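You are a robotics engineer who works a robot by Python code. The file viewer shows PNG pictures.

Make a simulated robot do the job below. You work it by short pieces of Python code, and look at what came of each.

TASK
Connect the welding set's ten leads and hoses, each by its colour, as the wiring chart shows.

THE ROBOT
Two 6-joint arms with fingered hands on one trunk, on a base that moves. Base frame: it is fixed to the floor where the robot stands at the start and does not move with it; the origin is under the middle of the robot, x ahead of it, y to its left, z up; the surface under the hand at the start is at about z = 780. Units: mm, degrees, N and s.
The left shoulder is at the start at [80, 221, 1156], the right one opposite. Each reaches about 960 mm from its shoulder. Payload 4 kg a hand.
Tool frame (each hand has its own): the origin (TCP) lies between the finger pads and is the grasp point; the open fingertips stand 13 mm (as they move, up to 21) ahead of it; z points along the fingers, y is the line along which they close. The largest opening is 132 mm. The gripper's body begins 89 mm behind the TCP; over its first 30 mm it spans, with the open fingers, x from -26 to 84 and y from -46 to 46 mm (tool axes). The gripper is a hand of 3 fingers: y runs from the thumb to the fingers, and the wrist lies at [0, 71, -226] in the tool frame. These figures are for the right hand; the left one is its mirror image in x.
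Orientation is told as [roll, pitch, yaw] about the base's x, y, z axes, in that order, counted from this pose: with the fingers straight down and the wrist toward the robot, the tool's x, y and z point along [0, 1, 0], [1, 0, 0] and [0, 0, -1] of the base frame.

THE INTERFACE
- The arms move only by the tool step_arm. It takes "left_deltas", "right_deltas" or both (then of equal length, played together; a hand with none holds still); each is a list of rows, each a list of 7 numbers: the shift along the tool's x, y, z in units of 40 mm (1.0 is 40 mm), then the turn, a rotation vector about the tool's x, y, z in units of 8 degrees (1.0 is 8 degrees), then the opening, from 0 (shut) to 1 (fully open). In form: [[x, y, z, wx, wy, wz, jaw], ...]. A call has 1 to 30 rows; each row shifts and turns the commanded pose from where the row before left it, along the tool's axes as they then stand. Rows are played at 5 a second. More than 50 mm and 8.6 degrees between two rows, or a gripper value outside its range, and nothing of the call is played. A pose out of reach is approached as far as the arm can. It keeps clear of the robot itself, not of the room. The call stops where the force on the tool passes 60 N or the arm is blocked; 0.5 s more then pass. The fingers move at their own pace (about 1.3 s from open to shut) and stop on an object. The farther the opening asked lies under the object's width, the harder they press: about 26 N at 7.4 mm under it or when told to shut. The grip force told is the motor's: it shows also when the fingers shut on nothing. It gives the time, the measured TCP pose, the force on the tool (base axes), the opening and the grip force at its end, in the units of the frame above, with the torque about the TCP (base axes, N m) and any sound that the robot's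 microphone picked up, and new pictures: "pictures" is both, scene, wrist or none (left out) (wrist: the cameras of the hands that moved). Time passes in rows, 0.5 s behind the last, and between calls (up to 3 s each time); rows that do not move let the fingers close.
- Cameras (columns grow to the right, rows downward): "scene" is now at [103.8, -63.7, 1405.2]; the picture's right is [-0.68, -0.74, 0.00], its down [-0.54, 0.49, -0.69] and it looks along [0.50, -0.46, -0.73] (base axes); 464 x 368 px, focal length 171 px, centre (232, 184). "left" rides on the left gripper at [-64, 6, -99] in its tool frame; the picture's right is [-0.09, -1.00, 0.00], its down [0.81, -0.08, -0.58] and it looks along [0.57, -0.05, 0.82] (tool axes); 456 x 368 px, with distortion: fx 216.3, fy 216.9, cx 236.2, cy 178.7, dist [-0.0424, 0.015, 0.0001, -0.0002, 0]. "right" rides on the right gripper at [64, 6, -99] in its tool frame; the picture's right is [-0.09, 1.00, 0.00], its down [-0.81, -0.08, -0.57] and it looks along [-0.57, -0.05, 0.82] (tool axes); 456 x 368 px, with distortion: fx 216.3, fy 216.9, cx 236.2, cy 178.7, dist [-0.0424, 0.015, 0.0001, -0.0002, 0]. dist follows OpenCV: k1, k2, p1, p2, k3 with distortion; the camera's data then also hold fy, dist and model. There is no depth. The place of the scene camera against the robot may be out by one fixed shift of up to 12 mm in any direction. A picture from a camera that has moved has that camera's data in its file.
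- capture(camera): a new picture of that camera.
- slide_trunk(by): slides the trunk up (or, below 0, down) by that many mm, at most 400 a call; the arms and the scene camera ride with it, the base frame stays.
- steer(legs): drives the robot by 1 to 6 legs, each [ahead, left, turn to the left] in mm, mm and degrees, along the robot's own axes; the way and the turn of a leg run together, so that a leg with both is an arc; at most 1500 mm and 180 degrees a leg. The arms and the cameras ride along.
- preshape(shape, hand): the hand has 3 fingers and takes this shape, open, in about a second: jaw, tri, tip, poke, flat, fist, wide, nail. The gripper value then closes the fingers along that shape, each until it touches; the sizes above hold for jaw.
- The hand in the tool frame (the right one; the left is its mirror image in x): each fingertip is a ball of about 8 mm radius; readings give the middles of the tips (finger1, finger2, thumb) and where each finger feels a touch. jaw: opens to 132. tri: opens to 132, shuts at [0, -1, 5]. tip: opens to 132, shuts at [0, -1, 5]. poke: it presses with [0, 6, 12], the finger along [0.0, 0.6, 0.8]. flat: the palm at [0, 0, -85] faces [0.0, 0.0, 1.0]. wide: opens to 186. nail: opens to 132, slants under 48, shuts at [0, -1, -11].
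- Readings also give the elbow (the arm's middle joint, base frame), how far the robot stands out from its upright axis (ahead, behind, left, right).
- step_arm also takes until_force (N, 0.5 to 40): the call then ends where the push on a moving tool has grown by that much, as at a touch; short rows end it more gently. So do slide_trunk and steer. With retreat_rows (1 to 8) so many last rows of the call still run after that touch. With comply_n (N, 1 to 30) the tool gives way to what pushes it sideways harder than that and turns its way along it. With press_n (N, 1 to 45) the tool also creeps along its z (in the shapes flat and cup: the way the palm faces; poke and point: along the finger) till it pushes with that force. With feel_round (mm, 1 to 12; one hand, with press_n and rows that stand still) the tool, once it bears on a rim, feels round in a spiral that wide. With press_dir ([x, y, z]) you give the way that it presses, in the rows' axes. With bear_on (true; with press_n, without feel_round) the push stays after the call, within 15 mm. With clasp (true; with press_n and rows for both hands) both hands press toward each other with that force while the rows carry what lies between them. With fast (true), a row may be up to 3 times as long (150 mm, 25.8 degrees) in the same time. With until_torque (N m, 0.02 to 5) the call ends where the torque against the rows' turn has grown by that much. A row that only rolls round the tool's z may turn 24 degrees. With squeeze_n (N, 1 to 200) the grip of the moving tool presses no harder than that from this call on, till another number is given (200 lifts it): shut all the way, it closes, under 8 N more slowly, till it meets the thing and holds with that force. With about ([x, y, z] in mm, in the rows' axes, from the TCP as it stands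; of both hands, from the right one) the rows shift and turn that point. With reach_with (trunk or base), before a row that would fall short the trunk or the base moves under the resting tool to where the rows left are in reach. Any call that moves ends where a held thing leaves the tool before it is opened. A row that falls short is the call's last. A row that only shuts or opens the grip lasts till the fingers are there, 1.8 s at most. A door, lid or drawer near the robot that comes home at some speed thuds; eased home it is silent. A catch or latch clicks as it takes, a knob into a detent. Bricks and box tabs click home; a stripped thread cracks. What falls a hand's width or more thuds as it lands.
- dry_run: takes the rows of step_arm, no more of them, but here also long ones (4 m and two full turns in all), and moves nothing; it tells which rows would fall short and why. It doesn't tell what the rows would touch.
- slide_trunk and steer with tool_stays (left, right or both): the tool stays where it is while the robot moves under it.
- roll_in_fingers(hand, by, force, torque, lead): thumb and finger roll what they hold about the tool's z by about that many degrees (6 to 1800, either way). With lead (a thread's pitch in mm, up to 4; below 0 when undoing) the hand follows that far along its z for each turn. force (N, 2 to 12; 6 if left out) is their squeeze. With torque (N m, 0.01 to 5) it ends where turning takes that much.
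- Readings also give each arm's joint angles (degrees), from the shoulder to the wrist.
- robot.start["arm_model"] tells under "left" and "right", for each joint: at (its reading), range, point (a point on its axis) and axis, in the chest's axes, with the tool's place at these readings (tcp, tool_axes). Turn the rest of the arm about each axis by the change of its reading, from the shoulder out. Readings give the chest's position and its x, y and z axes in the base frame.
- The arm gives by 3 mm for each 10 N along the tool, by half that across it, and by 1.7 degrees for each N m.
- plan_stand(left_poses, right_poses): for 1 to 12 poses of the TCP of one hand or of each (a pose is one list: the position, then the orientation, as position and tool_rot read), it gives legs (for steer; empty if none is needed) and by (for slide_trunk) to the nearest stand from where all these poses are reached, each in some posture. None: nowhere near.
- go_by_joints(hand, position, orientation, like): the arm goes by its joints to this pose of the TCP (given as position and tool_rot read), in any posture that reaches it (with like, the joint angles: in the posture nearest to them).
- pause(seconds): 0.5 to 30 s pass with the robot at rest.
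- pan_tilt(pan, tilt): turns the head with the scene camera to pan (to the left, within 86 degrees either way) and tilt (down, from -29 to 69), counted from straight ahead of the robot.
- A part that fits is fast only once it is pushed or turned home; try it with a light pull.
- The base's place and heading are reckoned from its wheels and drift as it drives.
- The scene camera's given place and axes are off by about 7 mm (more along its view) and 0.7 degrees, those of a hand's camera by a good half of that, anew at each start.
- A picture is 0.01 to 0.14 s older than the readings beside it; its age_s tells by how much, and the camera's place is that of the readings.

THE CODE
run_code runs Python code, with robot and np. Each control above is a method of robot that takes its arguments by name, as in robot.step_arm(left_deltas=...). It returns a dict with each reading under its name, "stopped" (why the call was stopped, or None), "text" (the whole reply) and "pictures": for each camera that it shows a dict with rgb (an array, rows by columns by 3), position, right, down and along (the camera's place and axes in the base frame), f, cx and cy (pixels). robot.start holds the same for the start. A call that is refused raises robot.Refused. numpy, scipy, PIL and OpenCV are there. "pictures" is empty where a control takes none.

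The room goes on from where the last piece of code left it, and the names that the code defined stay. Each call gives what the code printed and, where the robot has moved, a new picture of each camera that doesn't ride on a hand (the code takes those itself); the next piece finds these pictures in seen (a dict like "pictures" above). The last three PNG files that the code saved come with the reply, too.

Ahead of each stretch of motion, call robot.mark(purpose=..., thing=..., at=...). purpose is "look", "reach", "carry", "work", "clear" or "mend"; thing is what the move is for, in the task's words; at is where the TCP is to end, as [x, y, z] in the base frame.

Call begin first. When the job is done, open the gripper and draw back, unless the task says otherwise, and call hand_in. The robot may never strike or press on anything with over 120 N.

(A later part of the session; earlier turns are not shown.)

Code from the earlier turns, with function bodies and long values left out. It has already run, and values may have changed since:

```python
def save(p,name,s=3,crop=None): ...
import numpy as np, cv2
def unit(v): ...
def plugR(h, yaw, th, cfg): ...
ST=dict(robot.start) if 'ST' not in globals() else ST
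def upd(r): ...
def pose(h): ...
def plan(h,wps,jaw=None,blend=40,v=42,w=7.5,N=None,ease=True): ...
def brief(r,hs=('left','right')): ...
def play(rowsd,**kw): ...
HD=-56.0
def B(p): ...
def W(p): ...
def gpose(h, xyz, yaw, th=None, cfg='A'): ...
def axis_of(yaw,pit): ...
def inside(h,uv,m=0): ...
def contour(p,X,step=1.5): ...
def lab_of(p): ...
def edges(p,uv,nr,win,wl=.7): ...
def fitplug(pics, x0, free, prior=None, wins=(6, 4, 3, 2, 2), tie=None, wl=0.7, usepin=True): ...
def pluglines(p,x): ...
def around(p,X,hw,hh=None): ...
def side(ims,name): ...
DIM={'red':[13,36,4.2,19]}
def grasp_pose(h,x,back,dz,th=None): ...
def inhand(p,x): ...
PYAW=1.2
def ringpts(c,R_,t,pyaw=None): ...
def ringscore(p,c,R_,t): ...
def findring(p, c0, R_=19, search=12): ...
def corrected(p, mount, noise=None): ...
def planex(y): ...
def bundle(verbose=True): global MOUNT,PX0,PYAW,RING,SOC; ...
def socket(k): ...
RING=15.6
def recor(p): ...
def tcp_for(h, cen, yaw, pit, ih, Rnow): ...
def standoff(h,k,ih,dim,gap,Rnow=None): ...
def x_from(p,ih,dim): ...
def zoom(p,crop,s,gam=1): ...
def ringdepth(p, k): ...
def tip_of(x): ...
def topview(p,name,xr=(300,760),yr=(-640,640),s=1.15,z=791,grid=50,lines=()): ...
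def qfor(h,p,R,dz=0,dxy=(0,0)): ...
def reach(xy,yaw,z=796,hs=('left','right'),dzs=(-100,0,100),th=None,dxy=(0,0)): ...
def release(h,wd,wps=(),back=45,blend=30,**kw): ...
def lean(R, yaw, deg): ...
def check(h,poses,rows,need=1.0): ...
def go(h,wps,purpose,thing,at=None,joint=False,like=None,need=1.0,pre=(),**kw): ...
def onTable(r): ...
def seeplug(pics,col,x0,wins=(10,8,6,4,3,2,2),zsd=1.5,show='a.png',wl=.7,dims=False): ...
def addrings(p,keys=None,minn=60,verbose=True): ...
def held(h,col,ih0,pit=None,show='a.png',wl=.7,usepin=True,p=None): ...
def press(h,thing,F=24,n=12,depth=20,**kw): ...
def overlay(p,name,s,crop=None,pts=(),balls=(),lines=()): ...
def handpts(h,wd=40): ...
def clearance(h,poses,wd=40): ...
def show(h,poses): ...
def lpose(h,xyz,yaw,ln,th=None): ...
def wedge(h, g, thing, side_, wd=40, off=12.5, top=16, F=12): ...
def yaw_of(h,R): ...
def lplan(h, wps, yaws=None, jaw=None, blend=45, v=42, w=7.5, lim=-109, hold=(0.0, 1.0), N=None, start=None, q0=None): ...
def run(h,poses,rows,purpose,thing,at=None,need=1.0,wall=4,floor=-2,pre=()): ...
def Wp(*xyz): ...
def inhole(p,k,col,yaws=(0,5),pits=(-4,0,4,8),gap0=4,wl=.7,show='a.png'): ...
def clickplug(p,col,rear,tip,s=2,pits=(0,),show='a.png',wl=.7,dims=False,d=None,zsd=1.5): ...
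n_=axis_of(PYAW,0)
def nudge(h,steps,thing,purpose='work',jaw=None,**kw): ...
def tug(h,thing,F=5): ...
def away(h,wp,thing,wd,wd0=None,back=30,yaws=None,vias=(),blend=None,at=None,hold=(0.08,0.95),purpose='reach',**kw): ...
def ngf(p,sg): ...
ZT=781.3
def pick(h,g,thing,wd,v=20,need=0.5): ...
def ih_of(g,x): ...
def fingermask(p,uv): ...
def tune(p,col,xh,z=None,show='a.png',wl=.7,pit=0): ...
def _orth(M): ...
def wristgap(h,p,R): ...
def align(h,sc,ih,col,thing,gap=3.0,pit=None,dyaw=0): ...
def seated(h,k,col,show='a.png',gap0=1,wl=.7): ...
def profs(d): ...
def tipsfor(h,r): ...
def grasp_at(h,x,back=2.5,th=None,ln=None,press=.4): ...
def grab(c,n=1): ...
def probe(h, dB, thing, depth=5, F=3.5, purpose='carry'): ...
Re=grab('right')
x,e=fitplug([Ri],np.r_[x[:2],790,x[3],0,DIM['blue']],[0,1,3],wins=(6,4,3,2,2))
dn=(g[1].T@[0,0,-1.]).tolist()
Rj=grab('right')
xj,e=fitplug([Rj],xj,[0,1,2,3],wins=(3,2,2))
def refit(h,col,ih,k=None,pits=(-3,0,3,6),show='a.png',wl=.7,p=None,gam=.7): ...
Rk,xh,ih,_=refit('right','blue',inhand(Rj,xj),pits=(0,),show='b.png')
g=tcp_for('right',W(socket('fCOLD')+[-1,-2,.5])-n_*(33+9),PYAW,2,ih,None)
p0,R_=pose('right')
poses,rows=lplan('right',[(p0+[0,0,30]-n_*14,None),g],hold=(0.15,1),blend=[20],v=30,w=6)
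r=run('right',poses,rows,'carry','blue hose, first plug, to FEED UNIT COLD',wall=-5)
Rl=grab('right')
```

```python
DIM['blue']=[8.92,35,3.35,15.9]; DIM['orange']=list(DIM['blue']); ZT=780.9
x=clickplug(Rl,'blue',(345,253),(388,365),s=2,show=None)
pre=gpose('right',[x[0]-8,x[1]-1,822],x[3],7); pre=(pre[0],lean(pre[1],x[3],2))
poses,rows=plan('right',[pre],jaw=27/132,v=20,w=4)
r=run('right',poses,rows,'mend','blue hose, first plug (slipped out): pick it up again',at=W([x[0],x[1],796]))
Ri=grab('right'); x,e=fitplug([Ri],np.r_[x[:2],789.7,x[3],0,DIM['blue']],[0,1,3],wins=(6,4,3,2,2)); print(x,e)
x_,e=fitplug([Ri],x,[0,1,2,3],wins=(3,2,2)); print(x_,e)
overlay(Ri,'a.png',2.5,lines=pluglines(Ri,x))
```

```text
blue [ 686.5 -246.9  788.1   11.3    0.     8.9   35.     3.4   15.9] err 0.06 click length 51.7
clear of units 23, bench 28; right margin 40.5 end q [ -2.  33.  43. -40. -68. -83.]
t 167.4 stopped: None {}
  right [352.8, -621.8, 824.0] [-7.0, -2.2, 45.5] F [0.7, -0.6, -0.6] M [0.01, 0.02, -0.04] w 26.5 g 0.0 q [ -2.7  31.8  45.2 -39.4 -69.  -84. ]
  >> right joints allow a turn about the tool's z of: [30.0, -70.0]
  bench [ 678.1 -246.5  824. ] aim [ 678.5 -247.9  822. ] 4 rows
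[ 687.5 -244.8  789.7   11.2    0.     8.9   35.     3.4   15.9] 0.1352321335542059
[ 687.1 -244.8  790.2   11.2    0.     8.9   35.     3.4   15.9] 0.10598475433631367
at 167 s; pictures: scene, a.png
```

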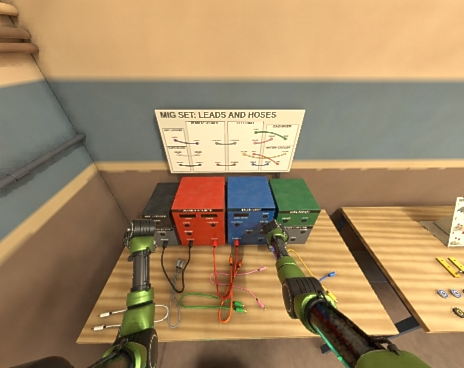

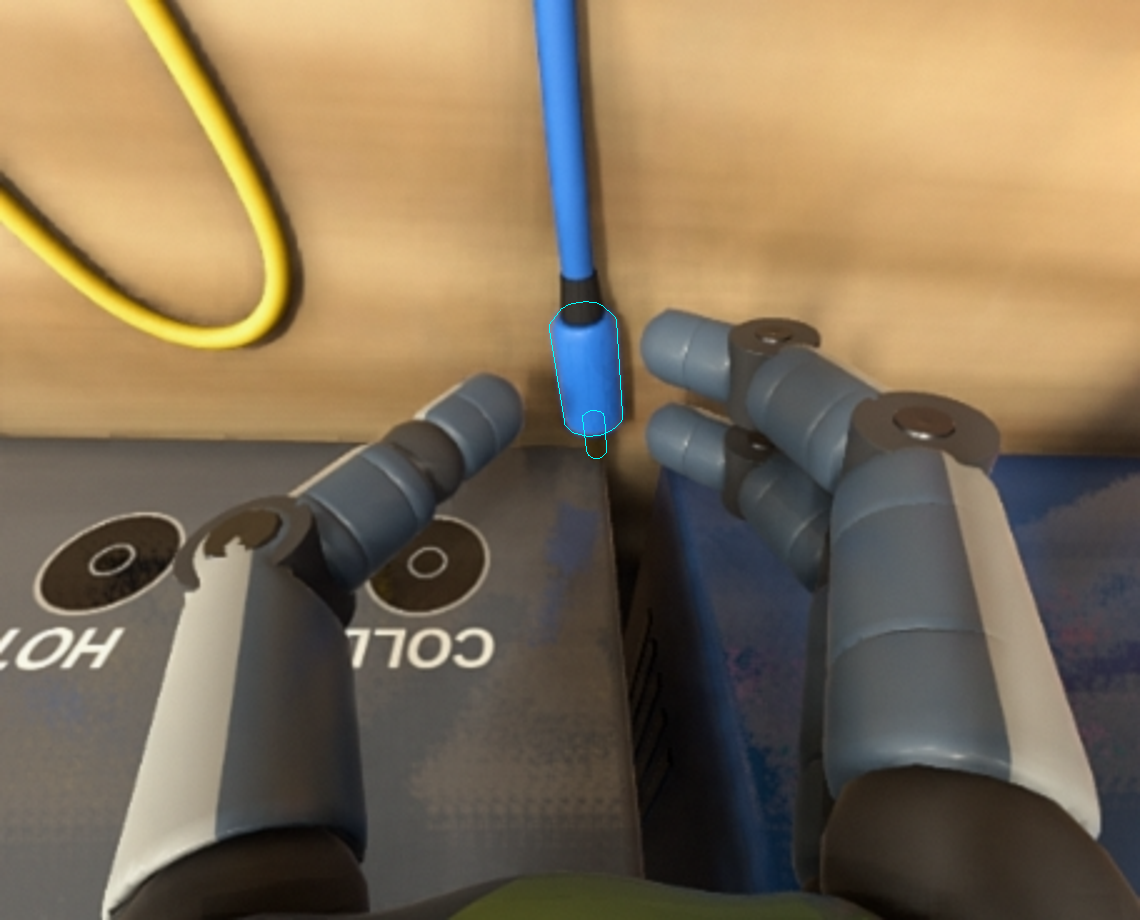

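```python
def pick2(h,x,thing,back=0.3,th=5,ln=4.5,wd=None,F=7,purpose='reach',approach=None):
    g=grasp_at(h,x,back=back,th=th,ln=ln); g[0][2]=max(g[0][2],ZT+14.6+(x[2]-ZT-x[5] if x[2]-ZT-x[5]>2 else 0)); wd=wd or 2*x[5]+8; U=np.array([0,0,1.]); p0,R_=pose(h)
    wps=[(g[0]+2*U,g[1])]
    if p0[2]-g[0][2]>24: wps=[(g[0]+18*U,g[1])]+wps
    poses,rows=plan(h,wps,jaw=wd/132,v=17,w=6,blend=8); check(h,poses,rows,.5)
    robot.mark(purpose=purpose,thing=thing,at=g[0].round().tolist())
    r=play({h:rows}); dn=(g[1].T@-U).tolist()
    r=play({h:[[0,0,0,0,0,0,wd/132]]*3+[[0,0,0,0,0,0,0]]*2},press_n=F,press_dir=dn,squeeze_n=200); print('  bench',B(r[h+'_position']),'aim',B(g[0]),r[h+'_fingertips'])
    return r,ih_of(g,x)
r,ih0=pick2('right',x,'blue hose, first plug (slipped out): pick it up again',purpose='mend')
Rk,xh,ih,_=refit('right','blue',ih0,pits=(0,))
```

```text
right margin -99 end q [ -2.  48.  10. -43. -56. -73.]
[[ -2.  36.  38. -39. -67. -83.]
 [ -2.  41.  26. -39. -62. -80.]
 [ -2.  47.  12. -43. -56. -74.]
 [ -2.  48.  10. -43. -56. -73.]]
Traceback (most recent call last):
  File "code97", line 11, in <module>
    r,ih0=pick2('right',x,'blue hose, first plug (slipped out): pick it up again',purpose='mend')
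          ~~~~~^^^^^^^^^^^^^^^^^^^^^^^^^^^^^^^^^^^^^^^^^^^^^^^^^^^^^^^^^^^^^^^^^^^^^^^^^^^^^^^^^^
  File "code97", line 6, in pick2
    poses,rows=plan(h,wps,jaw=wd/132,v=17,w=6,blend=8); check(h,poses,rows,.5)
                                                        ~~~~~^^^^^^^^^^^^^^^^^
RuntimeError: path not in reach; nothing moved
at 167 s; pictures: none, as the robot has not moved
```

```python
robot.mark(purpose='mend',thing='blue hose, first plug: lower the trunk to reach it',at=np.round(pose('right')[0]).tolist())
r=upd(robot.slide_trunk(by=-55,tool_stays='right')); brief(r); print(r['chest position'])
Ri=grab('right'); x,e=fitplug([Ri],x,[0,1,3],wins=(8,6,4,3,2,2)); print(x,e); assert e<.25
r,ih0=pick2('right',x,'blue hose, first plug (slipped out): pick it up again',purpose='mend')
Rk,xh,ih,_=refit('right','blue',ih0,pits=(0,))
```

```text
t 169.0 stopped: None {}
  left [826.3, -160.6, 936.6] [13.6, -0.1, -145.8] F [0.3, -0.4, 0.5] M [0.0, -0.02, 0.04] w 33.2 g 0.0 q [  14.1   11.4  103.1  -35.3  -90.3 -107. ]
  right [352.7, -623.1, 824.3] [-7.0, -2.2, 45.5] F [0.2, 0.3, -0.6] M [-0.02, 0.0, -0.04] w 26.9 g 0.1 q [ -2.6  28.7  59.8 -37.3 -78.  -91.4]
[182.1, 75.7, 1409.2]
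[ 687.3 -244.1  789.7   11.3    0.     8.9   35.     3.4   15.9] 0.15045258838564685
right margin 38.2 end q [ -2.  35.  45. -36. -73. -88.]
t 170.4 stopped: None {}
  right [358.9, -626.3, 796.8] [-5.3, -4.2, 45.4] F [0.6, 0.2, 2.6] M [-0.02, 0.01, 0.05] w 27.0 g 0.0 q [ -2.1  33.8  47.  -36.1 -73.2 -88.6]
  >> right_touch: [-, -, [4.8, -23.7, 14.4]]
  >> right joints allow a turn about the tool's z of: [30.0, -70.0]
t 172.4 stopped: None {}
  right [357.9, -627.4, 794.9] [-5.3, -4.3, 45.4] F [-1.3, -0.8, 4.2] M [0.01, 0.0, 0.0] w 15.4 g 25.8 q [ -2.   34.   46.3 -36.2 -72.7 -88.3]
  >> left_mean force: [0.16, -0.03, -0.01]
  >> right_mean force: [-1.04, -0.87, 4.63]
  >> right_touch: [[11.2, 8.6, 5.8], [-10.6, 7.1, 6.1], [0.0, -8.7, 4.5]]
  >> right joints allow a turn about the tool's z of: [30.0, -70.0]
  bench [ 685.6 -245.4  794.9] aim [ 687.  -244.5  795.5] [[12.2, 13.9, 4.9], [-11.8, 12.6, 4.1], [0.2, -14.0, 2.4]]
  scan (pitch, err, depth in hand, tip z) [(0.3, 0.23, 5.1, 789.7)]
held [ 686.3 -247.1  789.6   10.6    0.3] err 0.23 tip [ 719.1 -240.9  789.7] in hand [ 1.2 -1.4  5.1] [-99.6  -1.2   8.6]
at 172 s; pictures: scene, a.png
```

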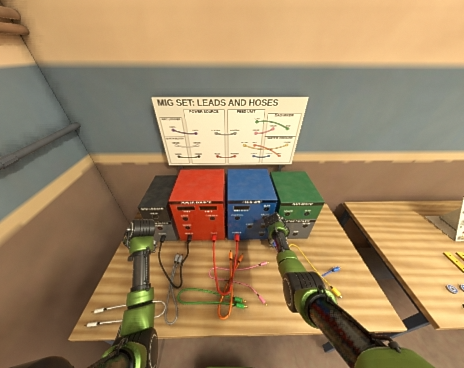

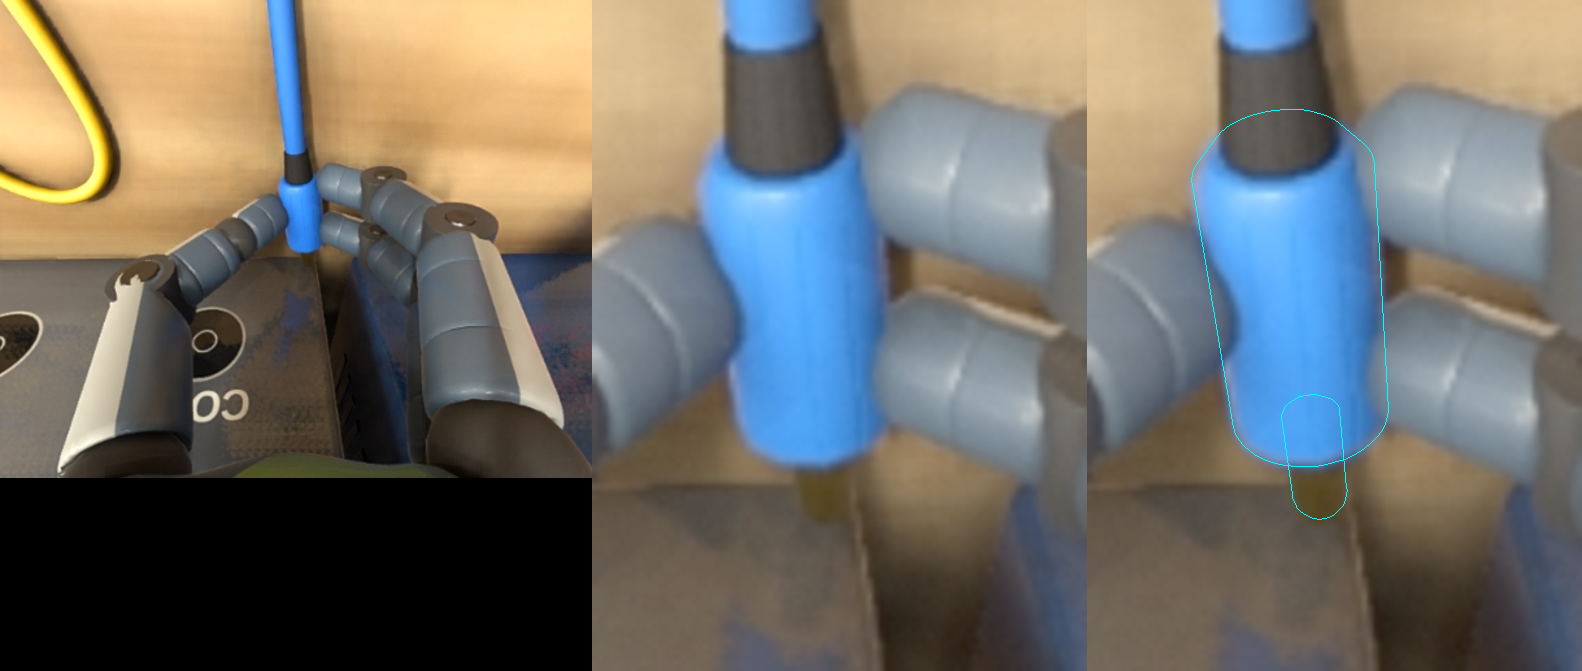

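```python
def stand(h,k,ih,col,gap=9,pit=4,off=(0,0,0)):
    d=DIM[col]; a=axis_of(PYAW,pit); return tcp_for(h,W(socket(k)+off)-axis_of(PYAW,0)*gap-a*(d[1]/2+d[3]),PYAW,pit,ih,plugR(h,PYAW+HD,9,'A'))
g=stand('right','fCOLD',ih,'blue',pit=4,off=(-.5,-2,0)); p0,R_=pose('right')
poses,rows=lplan('right',[(p0+[0,0,28]-n_*13,None),g],hold=(0.1,1),blend=[20],v=28,w=6)
r=run('right',poses,rows,'carry','blue hose, first plug, to FEED UNIT COLD',wall=-8); print(r['right_fingertips'])
Rd,xh,ih,sc=refit('right','blue',ih,'fCOLD',pits=(-2,0,2,4))
```

```text
max lean 0 clear of units 14, bench 14; right margin 28.1 end q [-12.  32.  55. -41. -87. -75.]
t 173.9 stopped: None {}
  right [417.7, -577.0, 829.6] [-8.5, -0.1, 36.9] F [0.7, -0.2, -0.1] M [-0.02, -0.02, 0.04] w 15.1 g 25.7 q [-12.   31.5  55.8 -40.7 -87.3 -75.5]
  >> right_touch: [[11.6, 7.3, 5.0], [-11.9, 8.0, 6.2], [-0.2, -8.8, 5.6]]
  >> right joints allow a turn about the tool's z of: [260.0, -80.0]
  bench [ 677.2 -167.7  829.6] aim [ 677.3 -169.4  833.3] 5 rows
[[12.5, 12.5, 4.9], [-11.8, 12.6, 4.1], [0.2, -14.0, 2.4]]
  scan (pitch, err, depth in hand, tip z) [(1.5, 0.27, 6.2, 824.6), (3.5, 0.23, 6.8, 825.3), (5.5, 0.25, 6.7, 826.5), (7.5, 0.19, 7.6, 826.8)]
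held [ 677.8 -168.7  823.2    3.6    3.5] err 0.23 tip [ 711.  -166.6  825.3] in hand [ 0.5 -1.6  6.8] [-99.6   1.2   8.6]
socket [ 719.1 -169.6  829.5] (map [ 719.7 -167.3  830.4] ) ring pts 83 err 0.08  socket - tip [ 8.1 -3.   4.3]
at 175 s; pictures: scene, a.png
```

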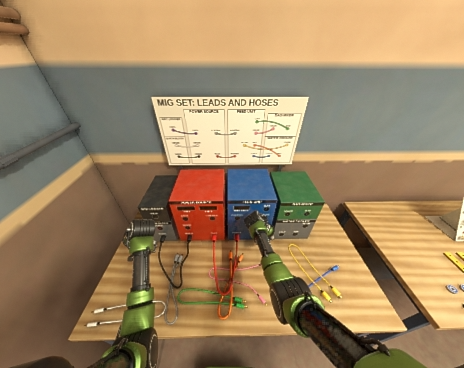

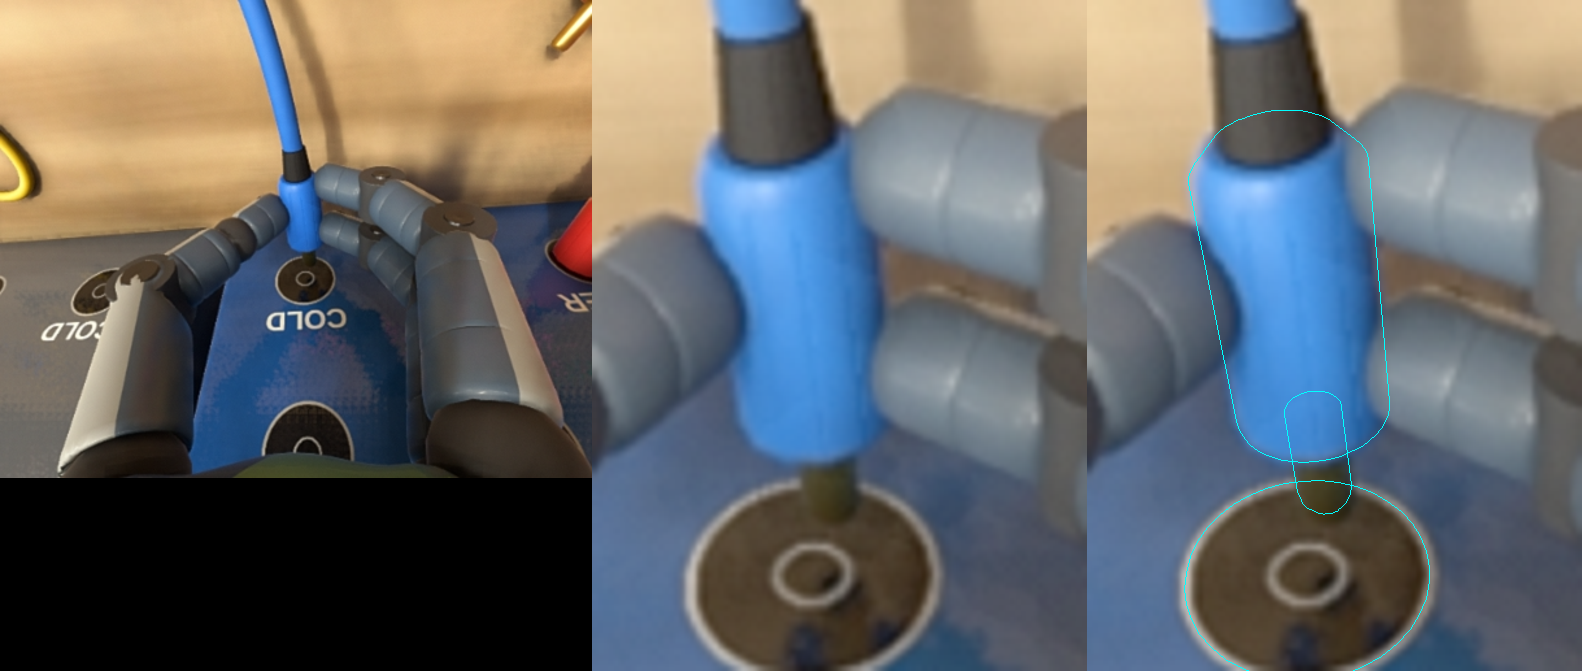

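```python
r=probe('right',[7.8,-3.1,3.2],'blue hose, first plug, into FEED UNIT COLD',depth=7,F=4)
Re=grab('right'); side([overlay(Re,None,2),zoom(Re,(200,115,280,220),7,.6)],'a.png'); print(ringdepth(Re,'fCOLD')[0],B(Re['tcp']))
```

```text
t 176.7 stopped: stopped in row 7 (right hand): the held thing left the tool; the commanded pose is now the measured one {}
  right [422.4, -587.8, 833.8] [-8.5, -0.2, 36.9] F [0.1, -0.4, 0.4] M [0.04, 0.01, 0.0] w 0.2 g 7.0 q [-11.3  33.9  52.5 -40.7 -86.3 -75.4]
  >> right joints allow a turn about the tool's z of: [50.0, -80.0]
  >> stopped in row 7 (right hand): the held thing left the tool; the commanded pose is now the measured one
  went [11.6 -2.7  3.8] F [ 0.4 -0.1  0.4] M [1.4 3.9 0. ]
[ 718.9 -169.4  829.6] [ 689.4 -170.4  834.9]
at 177 s; pictures: scene, a.png
```

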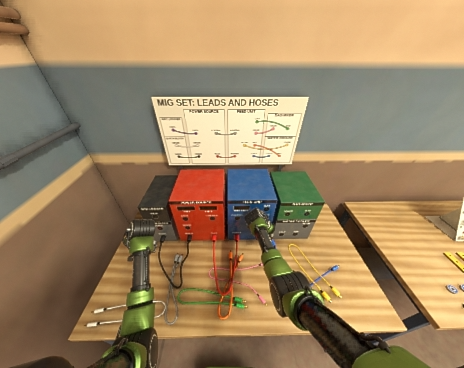

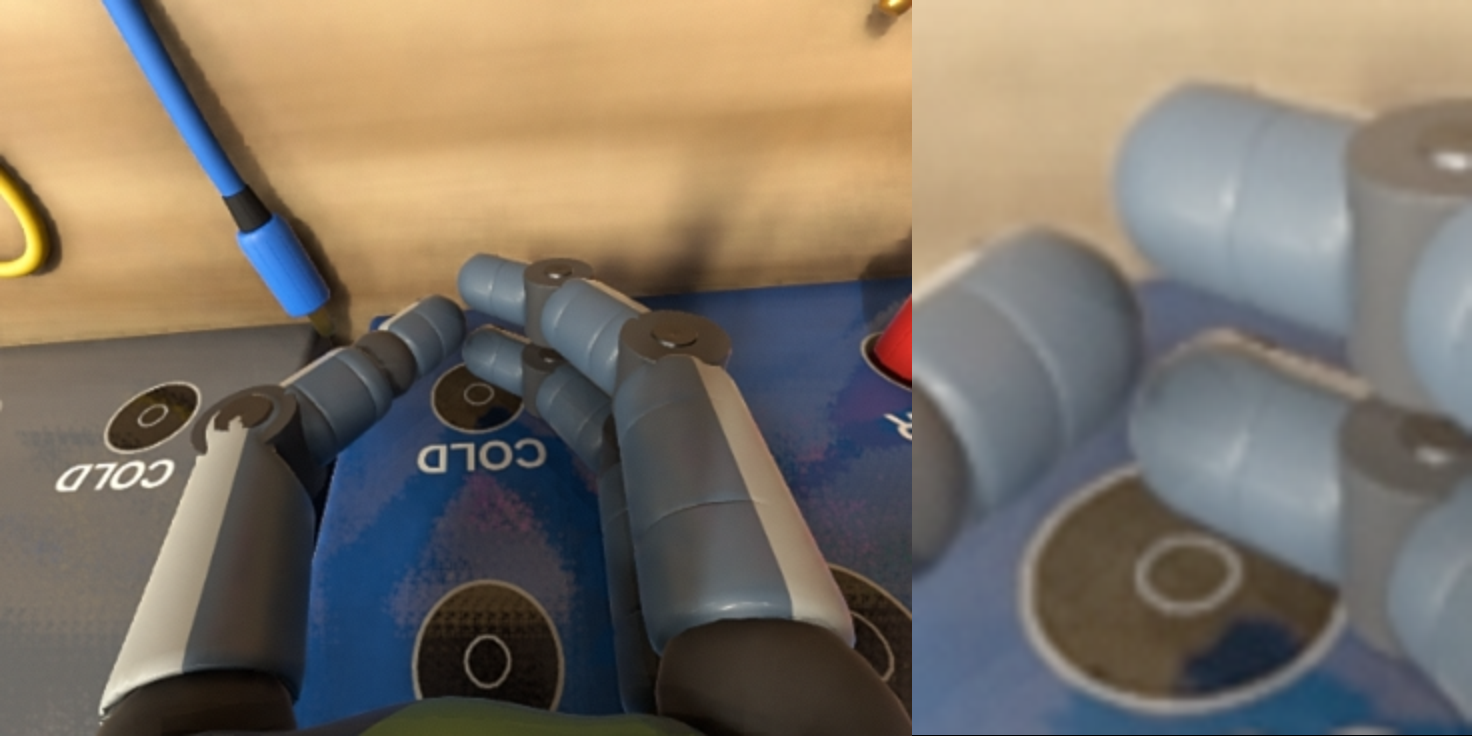

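```python
import time, inspect
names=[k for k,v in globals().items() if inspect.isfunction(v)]
print(names)
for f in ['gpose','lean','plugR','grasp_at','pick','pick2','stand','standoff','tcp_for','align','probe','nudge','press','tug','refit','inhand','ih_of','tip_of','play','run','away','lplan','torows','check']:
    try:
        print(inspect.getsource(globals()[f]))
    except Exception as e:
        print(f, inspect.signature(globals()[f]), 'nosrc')
S=grab('scene'); topview(S,'a.png')
Rr=grab('right'); zoom
```

```text
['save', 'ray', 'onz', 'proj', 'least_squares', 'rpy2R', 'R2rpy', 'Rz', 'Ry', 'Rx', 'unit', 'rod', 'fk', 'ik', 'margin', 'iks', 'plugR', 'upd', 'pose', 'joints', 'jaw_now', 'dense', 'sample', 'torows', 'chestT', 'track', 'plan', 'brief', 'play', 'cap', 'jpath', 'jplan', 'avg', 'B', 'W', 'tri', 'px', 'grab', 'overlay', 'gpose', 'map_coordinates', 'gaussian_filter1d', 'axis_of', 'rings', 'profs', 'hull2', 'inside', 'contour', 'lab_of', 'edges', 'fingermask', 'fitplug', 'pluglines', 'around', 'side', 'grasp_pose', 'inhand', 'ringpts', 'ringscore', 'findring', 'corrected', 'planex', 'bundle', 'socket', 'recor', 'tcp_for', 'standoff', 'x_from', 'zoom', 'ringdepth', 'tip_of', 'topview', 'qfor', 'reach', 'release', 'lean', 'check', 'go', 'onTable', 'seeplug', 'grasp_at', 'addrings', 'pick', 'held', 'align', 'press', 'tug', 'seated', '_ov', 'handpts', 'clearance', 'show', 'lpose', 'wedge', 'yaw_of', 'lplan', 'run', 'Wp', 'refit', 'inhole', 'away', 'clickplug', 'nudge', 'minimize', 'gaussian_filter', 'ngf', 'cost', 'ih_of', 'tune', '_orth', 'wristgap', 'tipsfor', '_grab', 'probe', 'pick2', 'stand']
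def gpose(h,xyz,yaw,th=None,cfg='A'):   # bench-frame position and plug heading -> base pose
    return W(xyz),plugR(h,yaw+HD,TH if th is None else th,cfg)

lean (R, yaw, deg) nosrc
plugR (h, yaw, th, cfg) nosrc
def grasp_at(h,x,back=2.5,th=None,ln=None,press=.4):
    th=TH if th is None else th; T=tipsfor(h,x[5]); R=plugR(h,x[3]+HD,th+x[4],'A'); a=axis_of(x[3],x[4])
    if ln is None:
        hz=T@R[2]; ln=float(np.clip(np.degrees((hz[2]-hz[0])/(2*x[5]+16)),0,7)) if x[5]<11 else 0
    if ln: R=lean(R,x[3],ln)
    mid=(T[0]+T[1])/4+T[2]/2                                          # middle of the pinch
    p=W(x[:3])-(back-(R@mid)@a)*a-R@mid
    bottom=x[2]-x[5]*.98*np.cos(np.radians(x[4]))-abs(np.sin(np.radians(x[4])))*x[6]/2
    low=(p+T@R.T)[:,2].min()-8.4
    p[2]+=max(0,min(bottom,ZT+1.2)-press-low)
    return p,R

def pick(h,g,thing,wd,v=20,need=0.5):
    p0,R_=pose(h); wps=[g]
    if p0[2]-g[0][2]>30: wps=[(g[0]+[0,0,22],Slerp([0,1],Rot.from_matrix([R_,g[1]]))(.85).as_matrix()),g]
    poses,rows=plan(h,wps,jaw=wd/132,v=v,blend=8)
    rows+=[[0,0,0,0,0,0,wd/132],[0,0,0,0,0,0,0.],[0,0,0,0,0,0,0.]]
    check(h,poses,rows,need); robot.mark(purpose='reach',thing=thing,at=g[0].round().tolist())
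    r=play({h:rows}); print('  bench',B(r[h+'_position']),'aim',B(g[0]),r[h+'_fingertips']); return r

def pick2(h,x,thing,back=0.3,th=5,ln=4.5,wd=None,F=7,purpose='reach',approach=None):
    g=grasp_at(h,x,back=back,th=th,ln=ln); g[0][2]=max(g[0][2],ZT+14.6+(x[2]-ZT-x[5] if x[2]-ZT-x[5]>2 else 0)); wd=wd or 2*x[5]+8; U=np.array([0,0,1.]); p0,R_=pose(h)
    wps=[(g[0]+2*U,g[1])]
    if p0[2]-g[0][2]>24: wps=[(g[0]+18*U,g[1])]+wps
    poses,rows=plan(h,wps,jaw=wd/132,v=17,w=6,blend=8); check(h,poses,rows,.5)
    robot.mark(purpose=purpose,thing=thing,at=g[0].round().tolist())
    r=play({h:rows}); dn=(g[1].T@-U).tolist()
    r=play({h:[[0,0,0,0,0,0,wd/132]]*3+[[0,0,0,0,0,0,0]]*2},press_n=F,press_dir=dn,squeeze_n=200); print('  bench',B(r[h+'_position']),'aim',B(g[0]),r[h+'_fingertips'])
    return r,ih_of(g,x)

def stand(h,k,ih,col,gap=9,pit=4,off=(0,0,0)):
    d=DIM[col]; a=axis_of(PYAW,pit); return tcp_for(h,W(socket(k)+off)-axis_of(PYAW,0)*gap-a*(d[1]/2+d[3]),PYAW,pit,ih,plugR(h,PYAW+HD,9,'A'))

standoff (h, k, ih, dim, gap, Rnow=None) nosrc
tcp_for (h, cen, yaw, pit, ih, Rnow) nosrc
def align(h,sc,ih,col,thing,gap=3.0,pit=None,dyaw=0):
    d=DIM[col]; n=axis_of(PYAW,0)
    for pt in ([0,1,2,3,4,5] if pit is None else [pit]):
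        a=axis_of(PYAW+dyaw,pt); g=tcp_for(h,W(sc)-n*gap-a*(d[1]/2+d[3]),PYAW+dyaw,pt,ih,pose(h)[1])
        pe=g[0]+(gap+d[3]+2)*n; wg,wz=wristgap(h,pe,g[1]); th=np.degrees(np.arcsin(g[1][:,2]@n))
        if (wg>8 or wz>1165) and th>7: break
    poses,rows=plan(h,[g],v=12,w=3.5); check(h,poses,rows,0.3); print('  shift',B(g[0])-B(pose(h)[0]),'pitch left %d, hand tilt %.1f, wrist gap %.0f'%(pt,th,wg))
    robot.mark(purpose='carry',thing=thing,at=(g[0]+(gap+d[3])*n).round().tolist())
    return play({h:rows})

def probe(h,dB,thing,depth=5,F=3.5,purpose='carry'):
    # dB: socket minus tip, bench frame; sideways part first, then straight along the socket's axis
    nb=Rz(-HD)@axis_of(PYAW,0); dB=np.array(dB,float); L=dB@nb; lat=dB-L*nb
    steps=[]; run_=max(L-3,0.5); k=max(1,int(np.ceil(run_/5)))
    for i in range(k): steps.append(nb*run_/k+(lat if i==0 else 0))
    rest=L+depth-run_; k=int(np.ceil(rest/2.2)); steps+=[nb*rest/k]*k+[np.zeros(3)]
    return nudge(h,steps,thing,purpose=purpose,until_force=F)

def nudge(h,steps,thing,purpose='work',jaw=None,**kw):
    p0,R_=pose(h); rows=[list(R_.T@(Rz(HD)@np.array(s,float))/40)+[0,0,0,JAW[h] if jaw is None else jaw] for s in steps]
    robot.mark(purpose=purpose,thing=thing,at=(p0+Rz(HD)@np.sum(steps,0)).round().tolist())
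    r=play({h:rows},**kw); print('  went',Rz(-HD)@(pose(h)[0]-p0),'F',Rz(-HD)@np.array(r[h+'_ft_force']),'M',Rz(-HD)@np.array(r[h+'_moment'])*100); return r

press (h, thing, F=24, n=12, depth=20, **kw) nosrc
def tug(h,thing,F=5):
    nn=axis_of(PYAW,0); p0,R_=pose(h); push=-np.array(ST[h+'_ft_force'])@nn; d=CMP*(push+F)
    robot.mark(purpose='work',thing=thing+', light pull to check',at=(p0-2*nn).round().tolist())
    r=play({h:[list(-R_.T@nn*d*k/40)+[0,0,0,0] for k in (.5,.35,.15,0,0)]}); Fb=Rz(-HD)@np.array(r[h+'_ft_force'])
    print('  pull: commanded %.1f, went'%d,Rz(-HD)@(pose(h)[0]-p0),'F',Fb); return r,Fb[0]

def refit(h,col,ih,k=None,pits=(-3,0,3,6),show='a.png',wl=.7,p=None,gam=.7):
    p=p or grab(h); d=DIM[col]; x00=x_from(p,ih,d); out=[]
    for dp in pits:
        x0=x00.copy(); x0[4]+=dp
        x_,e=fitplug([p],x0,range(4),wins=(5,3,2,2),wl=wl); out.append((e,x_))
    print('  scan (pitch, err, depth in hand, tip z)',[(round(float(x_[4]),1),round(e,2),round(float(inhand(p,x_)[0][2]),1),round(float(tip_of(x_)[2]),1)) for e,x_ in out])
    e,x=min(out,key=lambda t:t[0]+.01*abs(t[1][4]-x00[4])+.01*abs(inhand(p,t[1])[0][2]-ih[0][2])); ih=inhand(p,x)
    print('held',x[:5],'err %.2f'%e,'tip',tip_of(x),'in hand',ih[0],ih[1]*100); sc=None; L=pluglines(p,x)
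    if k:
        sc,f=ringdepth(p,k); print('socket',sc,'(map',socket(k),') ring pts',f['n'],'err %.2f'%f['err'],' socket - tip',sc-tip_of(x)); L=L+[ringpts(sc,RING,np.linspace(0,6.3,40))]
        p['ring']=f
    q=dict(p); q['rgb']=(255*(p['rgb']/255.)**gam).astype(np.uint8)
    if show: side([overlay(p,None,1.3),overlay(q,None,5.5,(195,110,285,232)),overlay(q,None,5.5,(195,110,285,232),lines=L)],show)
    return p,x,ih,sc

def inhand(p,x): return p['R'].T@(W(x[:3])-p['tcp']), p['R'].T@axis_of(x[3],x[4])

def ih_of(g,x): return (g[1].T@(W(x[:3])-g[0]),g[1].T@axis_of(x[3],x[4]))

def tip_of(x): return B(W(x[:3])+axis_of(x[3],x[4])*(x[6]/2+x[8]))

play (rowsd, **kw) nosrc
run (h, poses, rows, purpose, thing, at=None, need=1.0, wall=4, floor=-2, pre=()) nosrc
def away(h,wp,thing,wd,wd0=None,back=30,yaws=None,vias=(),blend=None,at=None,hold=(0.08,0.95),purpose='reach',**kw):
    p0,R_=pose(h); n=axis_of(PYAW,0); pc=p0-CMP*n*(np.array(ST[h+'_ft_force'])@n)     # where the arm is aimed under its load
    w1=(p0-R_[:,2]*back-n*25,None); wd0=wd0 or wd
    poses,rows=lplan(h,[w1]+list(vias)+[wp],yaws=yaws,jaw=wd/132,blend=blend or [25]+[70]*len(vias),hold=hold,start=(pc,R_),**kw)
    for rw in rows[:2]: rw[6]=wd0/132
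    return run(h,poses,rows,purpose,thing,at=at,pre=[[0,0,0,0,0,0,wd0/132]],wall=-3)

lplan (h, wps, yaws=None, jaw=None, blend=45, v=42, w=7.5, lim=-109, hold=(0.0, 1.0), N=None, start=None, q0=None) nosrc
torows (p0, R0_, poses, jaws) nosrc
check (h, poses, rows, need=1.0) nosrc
at 177 s; pictures: a.png
```

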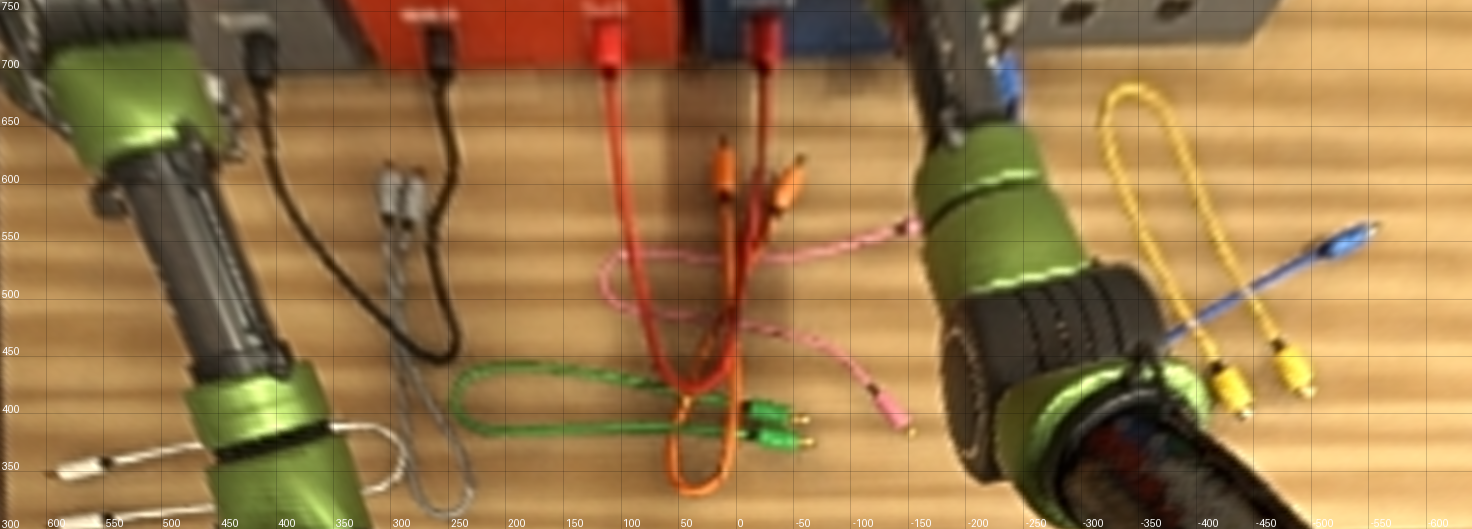

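```python
Rr=grab('right'); save(Rr['rgb'],'b.png') if False else None
side([overlay(Rr,None,2),overlay(S,None,2)],'a.png')
for k,v in ST.items():
    if k not in('pictures','text'): print(k,v)
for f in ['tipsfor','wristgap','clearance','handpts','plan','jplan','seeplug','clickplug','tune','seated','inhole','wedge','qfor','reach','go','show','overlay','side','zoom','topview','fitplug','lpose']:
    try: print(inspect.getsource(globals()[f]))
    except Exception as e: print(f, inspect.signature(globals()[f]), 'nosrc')
```

```text
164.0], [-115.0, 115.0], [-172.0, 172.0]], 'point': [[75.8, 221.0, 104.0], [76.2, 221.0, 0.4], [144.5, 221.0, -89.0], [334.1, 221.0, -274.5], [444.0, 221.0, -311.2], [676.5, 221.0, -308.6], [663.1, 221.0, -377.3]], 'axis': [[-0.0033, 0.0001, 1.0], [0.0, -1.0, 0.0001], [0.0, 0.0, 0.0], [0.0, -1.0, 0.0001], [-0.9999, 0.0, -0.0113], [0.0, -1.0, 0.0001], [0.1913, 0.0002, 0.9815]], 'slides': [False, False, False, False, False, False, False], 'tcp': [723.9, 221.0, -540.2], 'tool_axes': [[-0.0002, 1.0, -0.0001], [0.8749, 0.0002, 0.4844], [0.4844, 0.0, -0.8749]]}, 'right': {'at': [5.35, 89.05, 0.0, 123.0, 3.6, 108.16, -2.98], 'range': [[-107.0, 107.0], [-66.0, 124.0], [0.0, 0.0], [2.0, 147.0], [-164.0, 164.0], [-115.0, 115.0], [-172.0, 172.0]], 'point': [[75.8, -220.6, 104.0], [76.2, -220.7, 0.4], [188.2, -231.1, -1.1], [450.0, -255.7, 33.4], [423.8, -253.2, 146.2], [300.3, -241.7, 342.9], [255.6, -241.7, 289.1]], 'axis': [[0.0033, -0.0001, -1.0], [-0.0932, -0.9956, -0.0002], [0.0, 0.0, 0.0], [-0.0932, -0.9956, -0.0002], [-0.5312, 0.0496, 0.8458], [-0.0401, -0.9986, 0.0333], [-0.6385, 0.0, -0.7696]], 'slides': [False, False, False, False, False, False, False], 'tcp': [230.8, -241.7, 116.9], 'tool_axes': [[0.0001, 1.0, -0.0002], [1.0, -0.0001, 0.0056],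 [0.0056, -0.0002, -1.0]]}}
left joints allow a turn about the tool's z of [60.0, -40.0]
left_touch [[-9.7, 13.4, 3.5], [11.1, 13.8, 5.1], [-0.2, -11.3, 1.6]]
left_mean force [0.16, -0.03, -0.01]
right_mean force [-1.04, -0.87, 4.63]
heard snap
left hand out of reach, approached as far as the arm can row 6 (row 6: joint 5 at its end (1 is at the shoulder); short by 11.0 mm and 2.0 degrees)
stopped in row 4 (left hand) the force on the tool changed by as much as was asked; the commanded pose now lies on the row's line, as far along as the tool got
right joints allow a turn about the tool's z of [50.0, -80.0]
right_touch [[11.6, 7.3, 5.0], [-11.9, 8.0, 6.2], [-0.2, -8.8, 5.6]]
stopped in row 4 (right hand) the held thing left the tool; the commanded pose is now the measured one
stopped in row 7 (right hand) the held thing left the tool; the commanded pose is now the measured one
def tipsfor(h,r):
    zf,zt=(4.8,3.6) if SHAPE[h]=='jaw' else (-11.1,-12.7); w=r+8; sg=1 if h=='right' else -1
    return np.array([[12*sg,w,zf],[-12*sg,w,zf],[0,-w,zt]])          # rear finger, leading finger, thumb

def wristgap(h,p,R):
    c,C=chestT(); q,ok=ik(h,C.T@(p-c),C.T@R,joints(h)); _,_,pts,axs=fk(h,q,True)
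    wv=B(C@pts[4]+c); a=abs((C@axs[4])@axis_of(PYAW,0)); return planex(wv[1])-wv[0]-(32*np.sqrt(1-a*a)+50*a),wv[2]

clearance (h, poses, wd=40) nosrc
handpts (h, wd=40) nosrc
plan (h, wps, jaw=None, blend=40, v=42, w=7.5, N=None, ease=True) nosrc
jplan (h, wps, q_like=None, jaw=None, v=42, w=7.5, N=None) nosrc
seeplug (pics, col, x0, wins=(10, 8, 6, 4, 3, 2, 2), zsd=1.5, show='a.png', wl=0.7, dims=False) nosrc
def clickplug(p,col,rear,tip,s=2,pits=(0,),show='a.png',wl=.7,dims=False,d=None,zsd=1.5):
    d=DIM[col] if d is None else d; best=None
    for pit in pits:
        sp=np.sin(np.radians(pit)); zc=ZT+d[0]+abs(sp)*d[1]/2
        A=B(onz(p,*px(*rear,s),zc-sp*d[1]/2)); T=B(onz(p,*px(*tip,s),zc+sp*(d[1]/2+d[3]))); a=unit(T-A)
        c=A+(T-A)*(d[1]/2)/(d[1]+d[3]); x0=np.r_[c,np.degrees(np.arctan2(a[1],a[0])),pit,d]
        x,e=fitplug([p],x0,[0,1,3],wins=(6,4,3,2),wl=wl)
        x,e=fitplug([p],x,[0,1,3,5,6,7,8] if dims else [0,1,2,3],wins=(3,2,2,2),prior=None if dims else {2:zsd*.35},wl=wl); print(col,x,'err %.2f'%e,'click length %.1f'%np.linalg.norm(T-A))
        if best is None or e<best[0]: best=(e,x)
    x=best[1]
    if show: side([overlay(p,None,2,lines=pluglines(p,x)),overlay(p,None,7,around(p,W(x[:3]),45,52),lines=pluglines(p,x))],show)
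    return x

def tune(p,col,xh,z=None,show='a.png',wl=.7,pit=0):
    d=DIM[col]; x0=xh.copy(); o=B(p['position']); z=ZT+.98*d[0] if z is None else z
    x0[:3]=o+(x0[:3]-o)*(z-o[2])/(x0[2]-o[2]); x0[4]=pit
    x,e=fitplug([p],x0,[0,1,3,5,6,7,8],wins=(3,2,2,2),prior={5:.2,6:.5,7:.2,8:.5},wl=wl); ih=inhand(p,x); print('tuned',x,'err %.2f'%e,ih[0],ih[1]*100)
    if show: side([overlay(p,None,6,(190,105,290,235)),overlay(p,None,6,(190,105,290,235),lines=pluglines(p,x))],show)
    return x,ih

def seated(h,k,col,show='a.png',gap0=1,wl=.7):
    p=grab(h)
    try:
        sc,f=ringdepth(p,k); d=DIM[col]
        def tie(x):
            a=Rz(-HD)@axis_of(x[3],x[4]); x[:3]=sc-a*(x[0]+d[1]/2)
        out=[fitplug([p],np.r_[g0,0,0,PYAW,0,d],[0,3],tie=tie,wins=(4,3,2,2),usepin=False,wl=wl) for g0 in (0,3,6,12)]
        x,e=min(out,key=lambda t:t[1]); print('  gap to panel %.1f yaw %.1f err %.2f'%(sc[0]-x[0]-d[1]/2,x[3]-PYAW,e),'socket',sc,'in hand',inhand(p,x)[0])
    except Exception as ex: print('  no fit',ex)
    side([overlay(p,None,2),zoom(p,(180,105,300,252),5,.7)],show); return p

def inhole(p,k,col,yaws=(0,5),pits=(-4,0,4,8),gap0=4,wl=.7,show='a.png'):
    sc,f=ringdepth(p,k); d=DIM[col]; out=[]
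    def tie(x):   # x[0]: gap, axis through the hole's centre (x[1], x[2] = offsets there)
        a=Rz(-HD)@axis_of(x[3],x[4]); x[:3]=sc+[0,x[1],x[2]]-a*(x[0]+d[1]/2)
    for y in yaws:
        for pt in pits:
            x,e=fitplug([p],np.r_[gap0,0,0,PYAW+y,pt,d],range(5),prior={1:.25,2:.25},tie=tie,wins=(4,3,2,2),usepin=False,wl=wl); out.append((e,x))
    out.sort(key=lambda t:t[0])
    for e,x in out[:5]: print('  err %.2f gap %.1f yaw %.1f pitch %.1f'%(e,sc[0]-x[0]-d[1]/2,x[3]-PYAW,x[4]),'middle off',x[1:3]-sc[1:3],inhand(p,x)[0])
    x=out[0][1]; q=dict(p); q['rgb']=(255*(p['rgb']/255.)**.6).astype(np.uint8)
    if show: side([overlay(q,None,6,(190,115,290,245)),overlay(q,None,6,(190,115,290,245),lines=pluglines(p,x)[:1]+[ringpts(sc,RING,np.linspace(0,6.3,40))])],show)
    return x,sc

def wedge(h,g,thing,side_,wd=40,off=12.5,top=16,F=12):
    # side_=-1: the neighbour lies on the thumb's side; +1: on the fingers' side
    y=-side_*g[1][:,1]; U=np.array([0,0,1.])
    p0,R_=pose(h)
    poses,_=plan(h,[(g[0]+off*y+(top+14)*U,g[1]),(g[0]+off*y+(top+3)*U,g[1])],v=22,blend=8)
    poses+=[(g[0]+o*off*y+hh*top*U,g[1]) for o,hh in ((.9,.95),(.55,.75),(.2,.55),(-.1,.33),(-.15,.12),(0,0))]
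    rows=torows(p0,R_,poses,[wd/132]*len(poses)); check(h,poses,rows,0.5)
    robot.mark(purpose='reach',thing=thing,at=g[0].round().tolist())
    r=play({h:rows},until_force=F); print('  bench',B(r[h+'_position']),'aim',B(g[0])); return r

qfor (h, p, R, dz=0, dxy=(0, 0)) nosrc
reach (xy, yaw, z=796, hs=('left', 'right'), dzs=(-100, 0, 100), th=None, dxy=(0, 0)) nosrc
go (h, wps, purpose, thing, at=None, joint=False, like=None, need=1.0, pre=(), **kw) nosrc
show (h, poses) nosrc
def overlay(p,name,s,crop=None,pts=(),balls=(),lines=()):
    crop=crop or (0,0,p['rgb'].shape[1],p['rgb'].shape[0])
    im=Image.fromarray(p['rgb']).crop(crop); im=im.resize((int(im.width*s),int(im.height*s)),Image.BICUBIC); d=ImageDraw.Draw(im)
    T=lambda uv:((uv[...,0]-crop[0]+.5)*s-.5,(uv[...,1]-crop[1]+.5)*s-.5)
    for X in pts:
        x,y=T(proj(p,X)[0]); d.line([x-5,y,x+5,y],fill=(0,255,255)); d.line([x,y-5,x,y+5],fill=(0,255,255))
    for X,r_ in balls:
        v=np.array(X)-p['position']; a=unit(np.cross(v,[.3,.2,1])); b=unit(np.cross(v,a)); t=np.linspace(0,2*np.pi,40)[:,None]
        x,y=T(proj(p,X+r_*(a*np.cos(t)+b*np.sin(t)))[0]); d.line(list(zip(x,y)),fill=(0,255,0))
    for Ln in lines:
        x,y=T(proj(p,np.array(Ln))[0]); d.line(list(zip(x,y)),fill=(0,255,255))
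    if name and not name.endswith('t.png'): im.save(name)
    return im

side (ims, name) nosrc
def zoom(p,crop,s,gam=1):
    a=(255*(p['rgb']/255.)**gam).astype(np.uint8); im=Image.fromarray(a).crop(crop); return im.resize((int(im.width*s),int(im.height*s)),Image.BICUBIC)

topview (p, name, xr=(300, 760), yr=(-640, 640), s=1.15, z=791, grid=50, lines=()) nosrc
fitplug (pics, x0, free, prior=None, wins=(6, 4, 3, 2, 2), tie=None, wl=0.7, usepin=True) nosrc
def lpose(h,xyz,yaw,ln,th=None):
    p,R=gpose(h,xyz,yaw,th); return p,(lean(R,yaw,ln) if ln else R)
at 177 s; pictures: a.png
```

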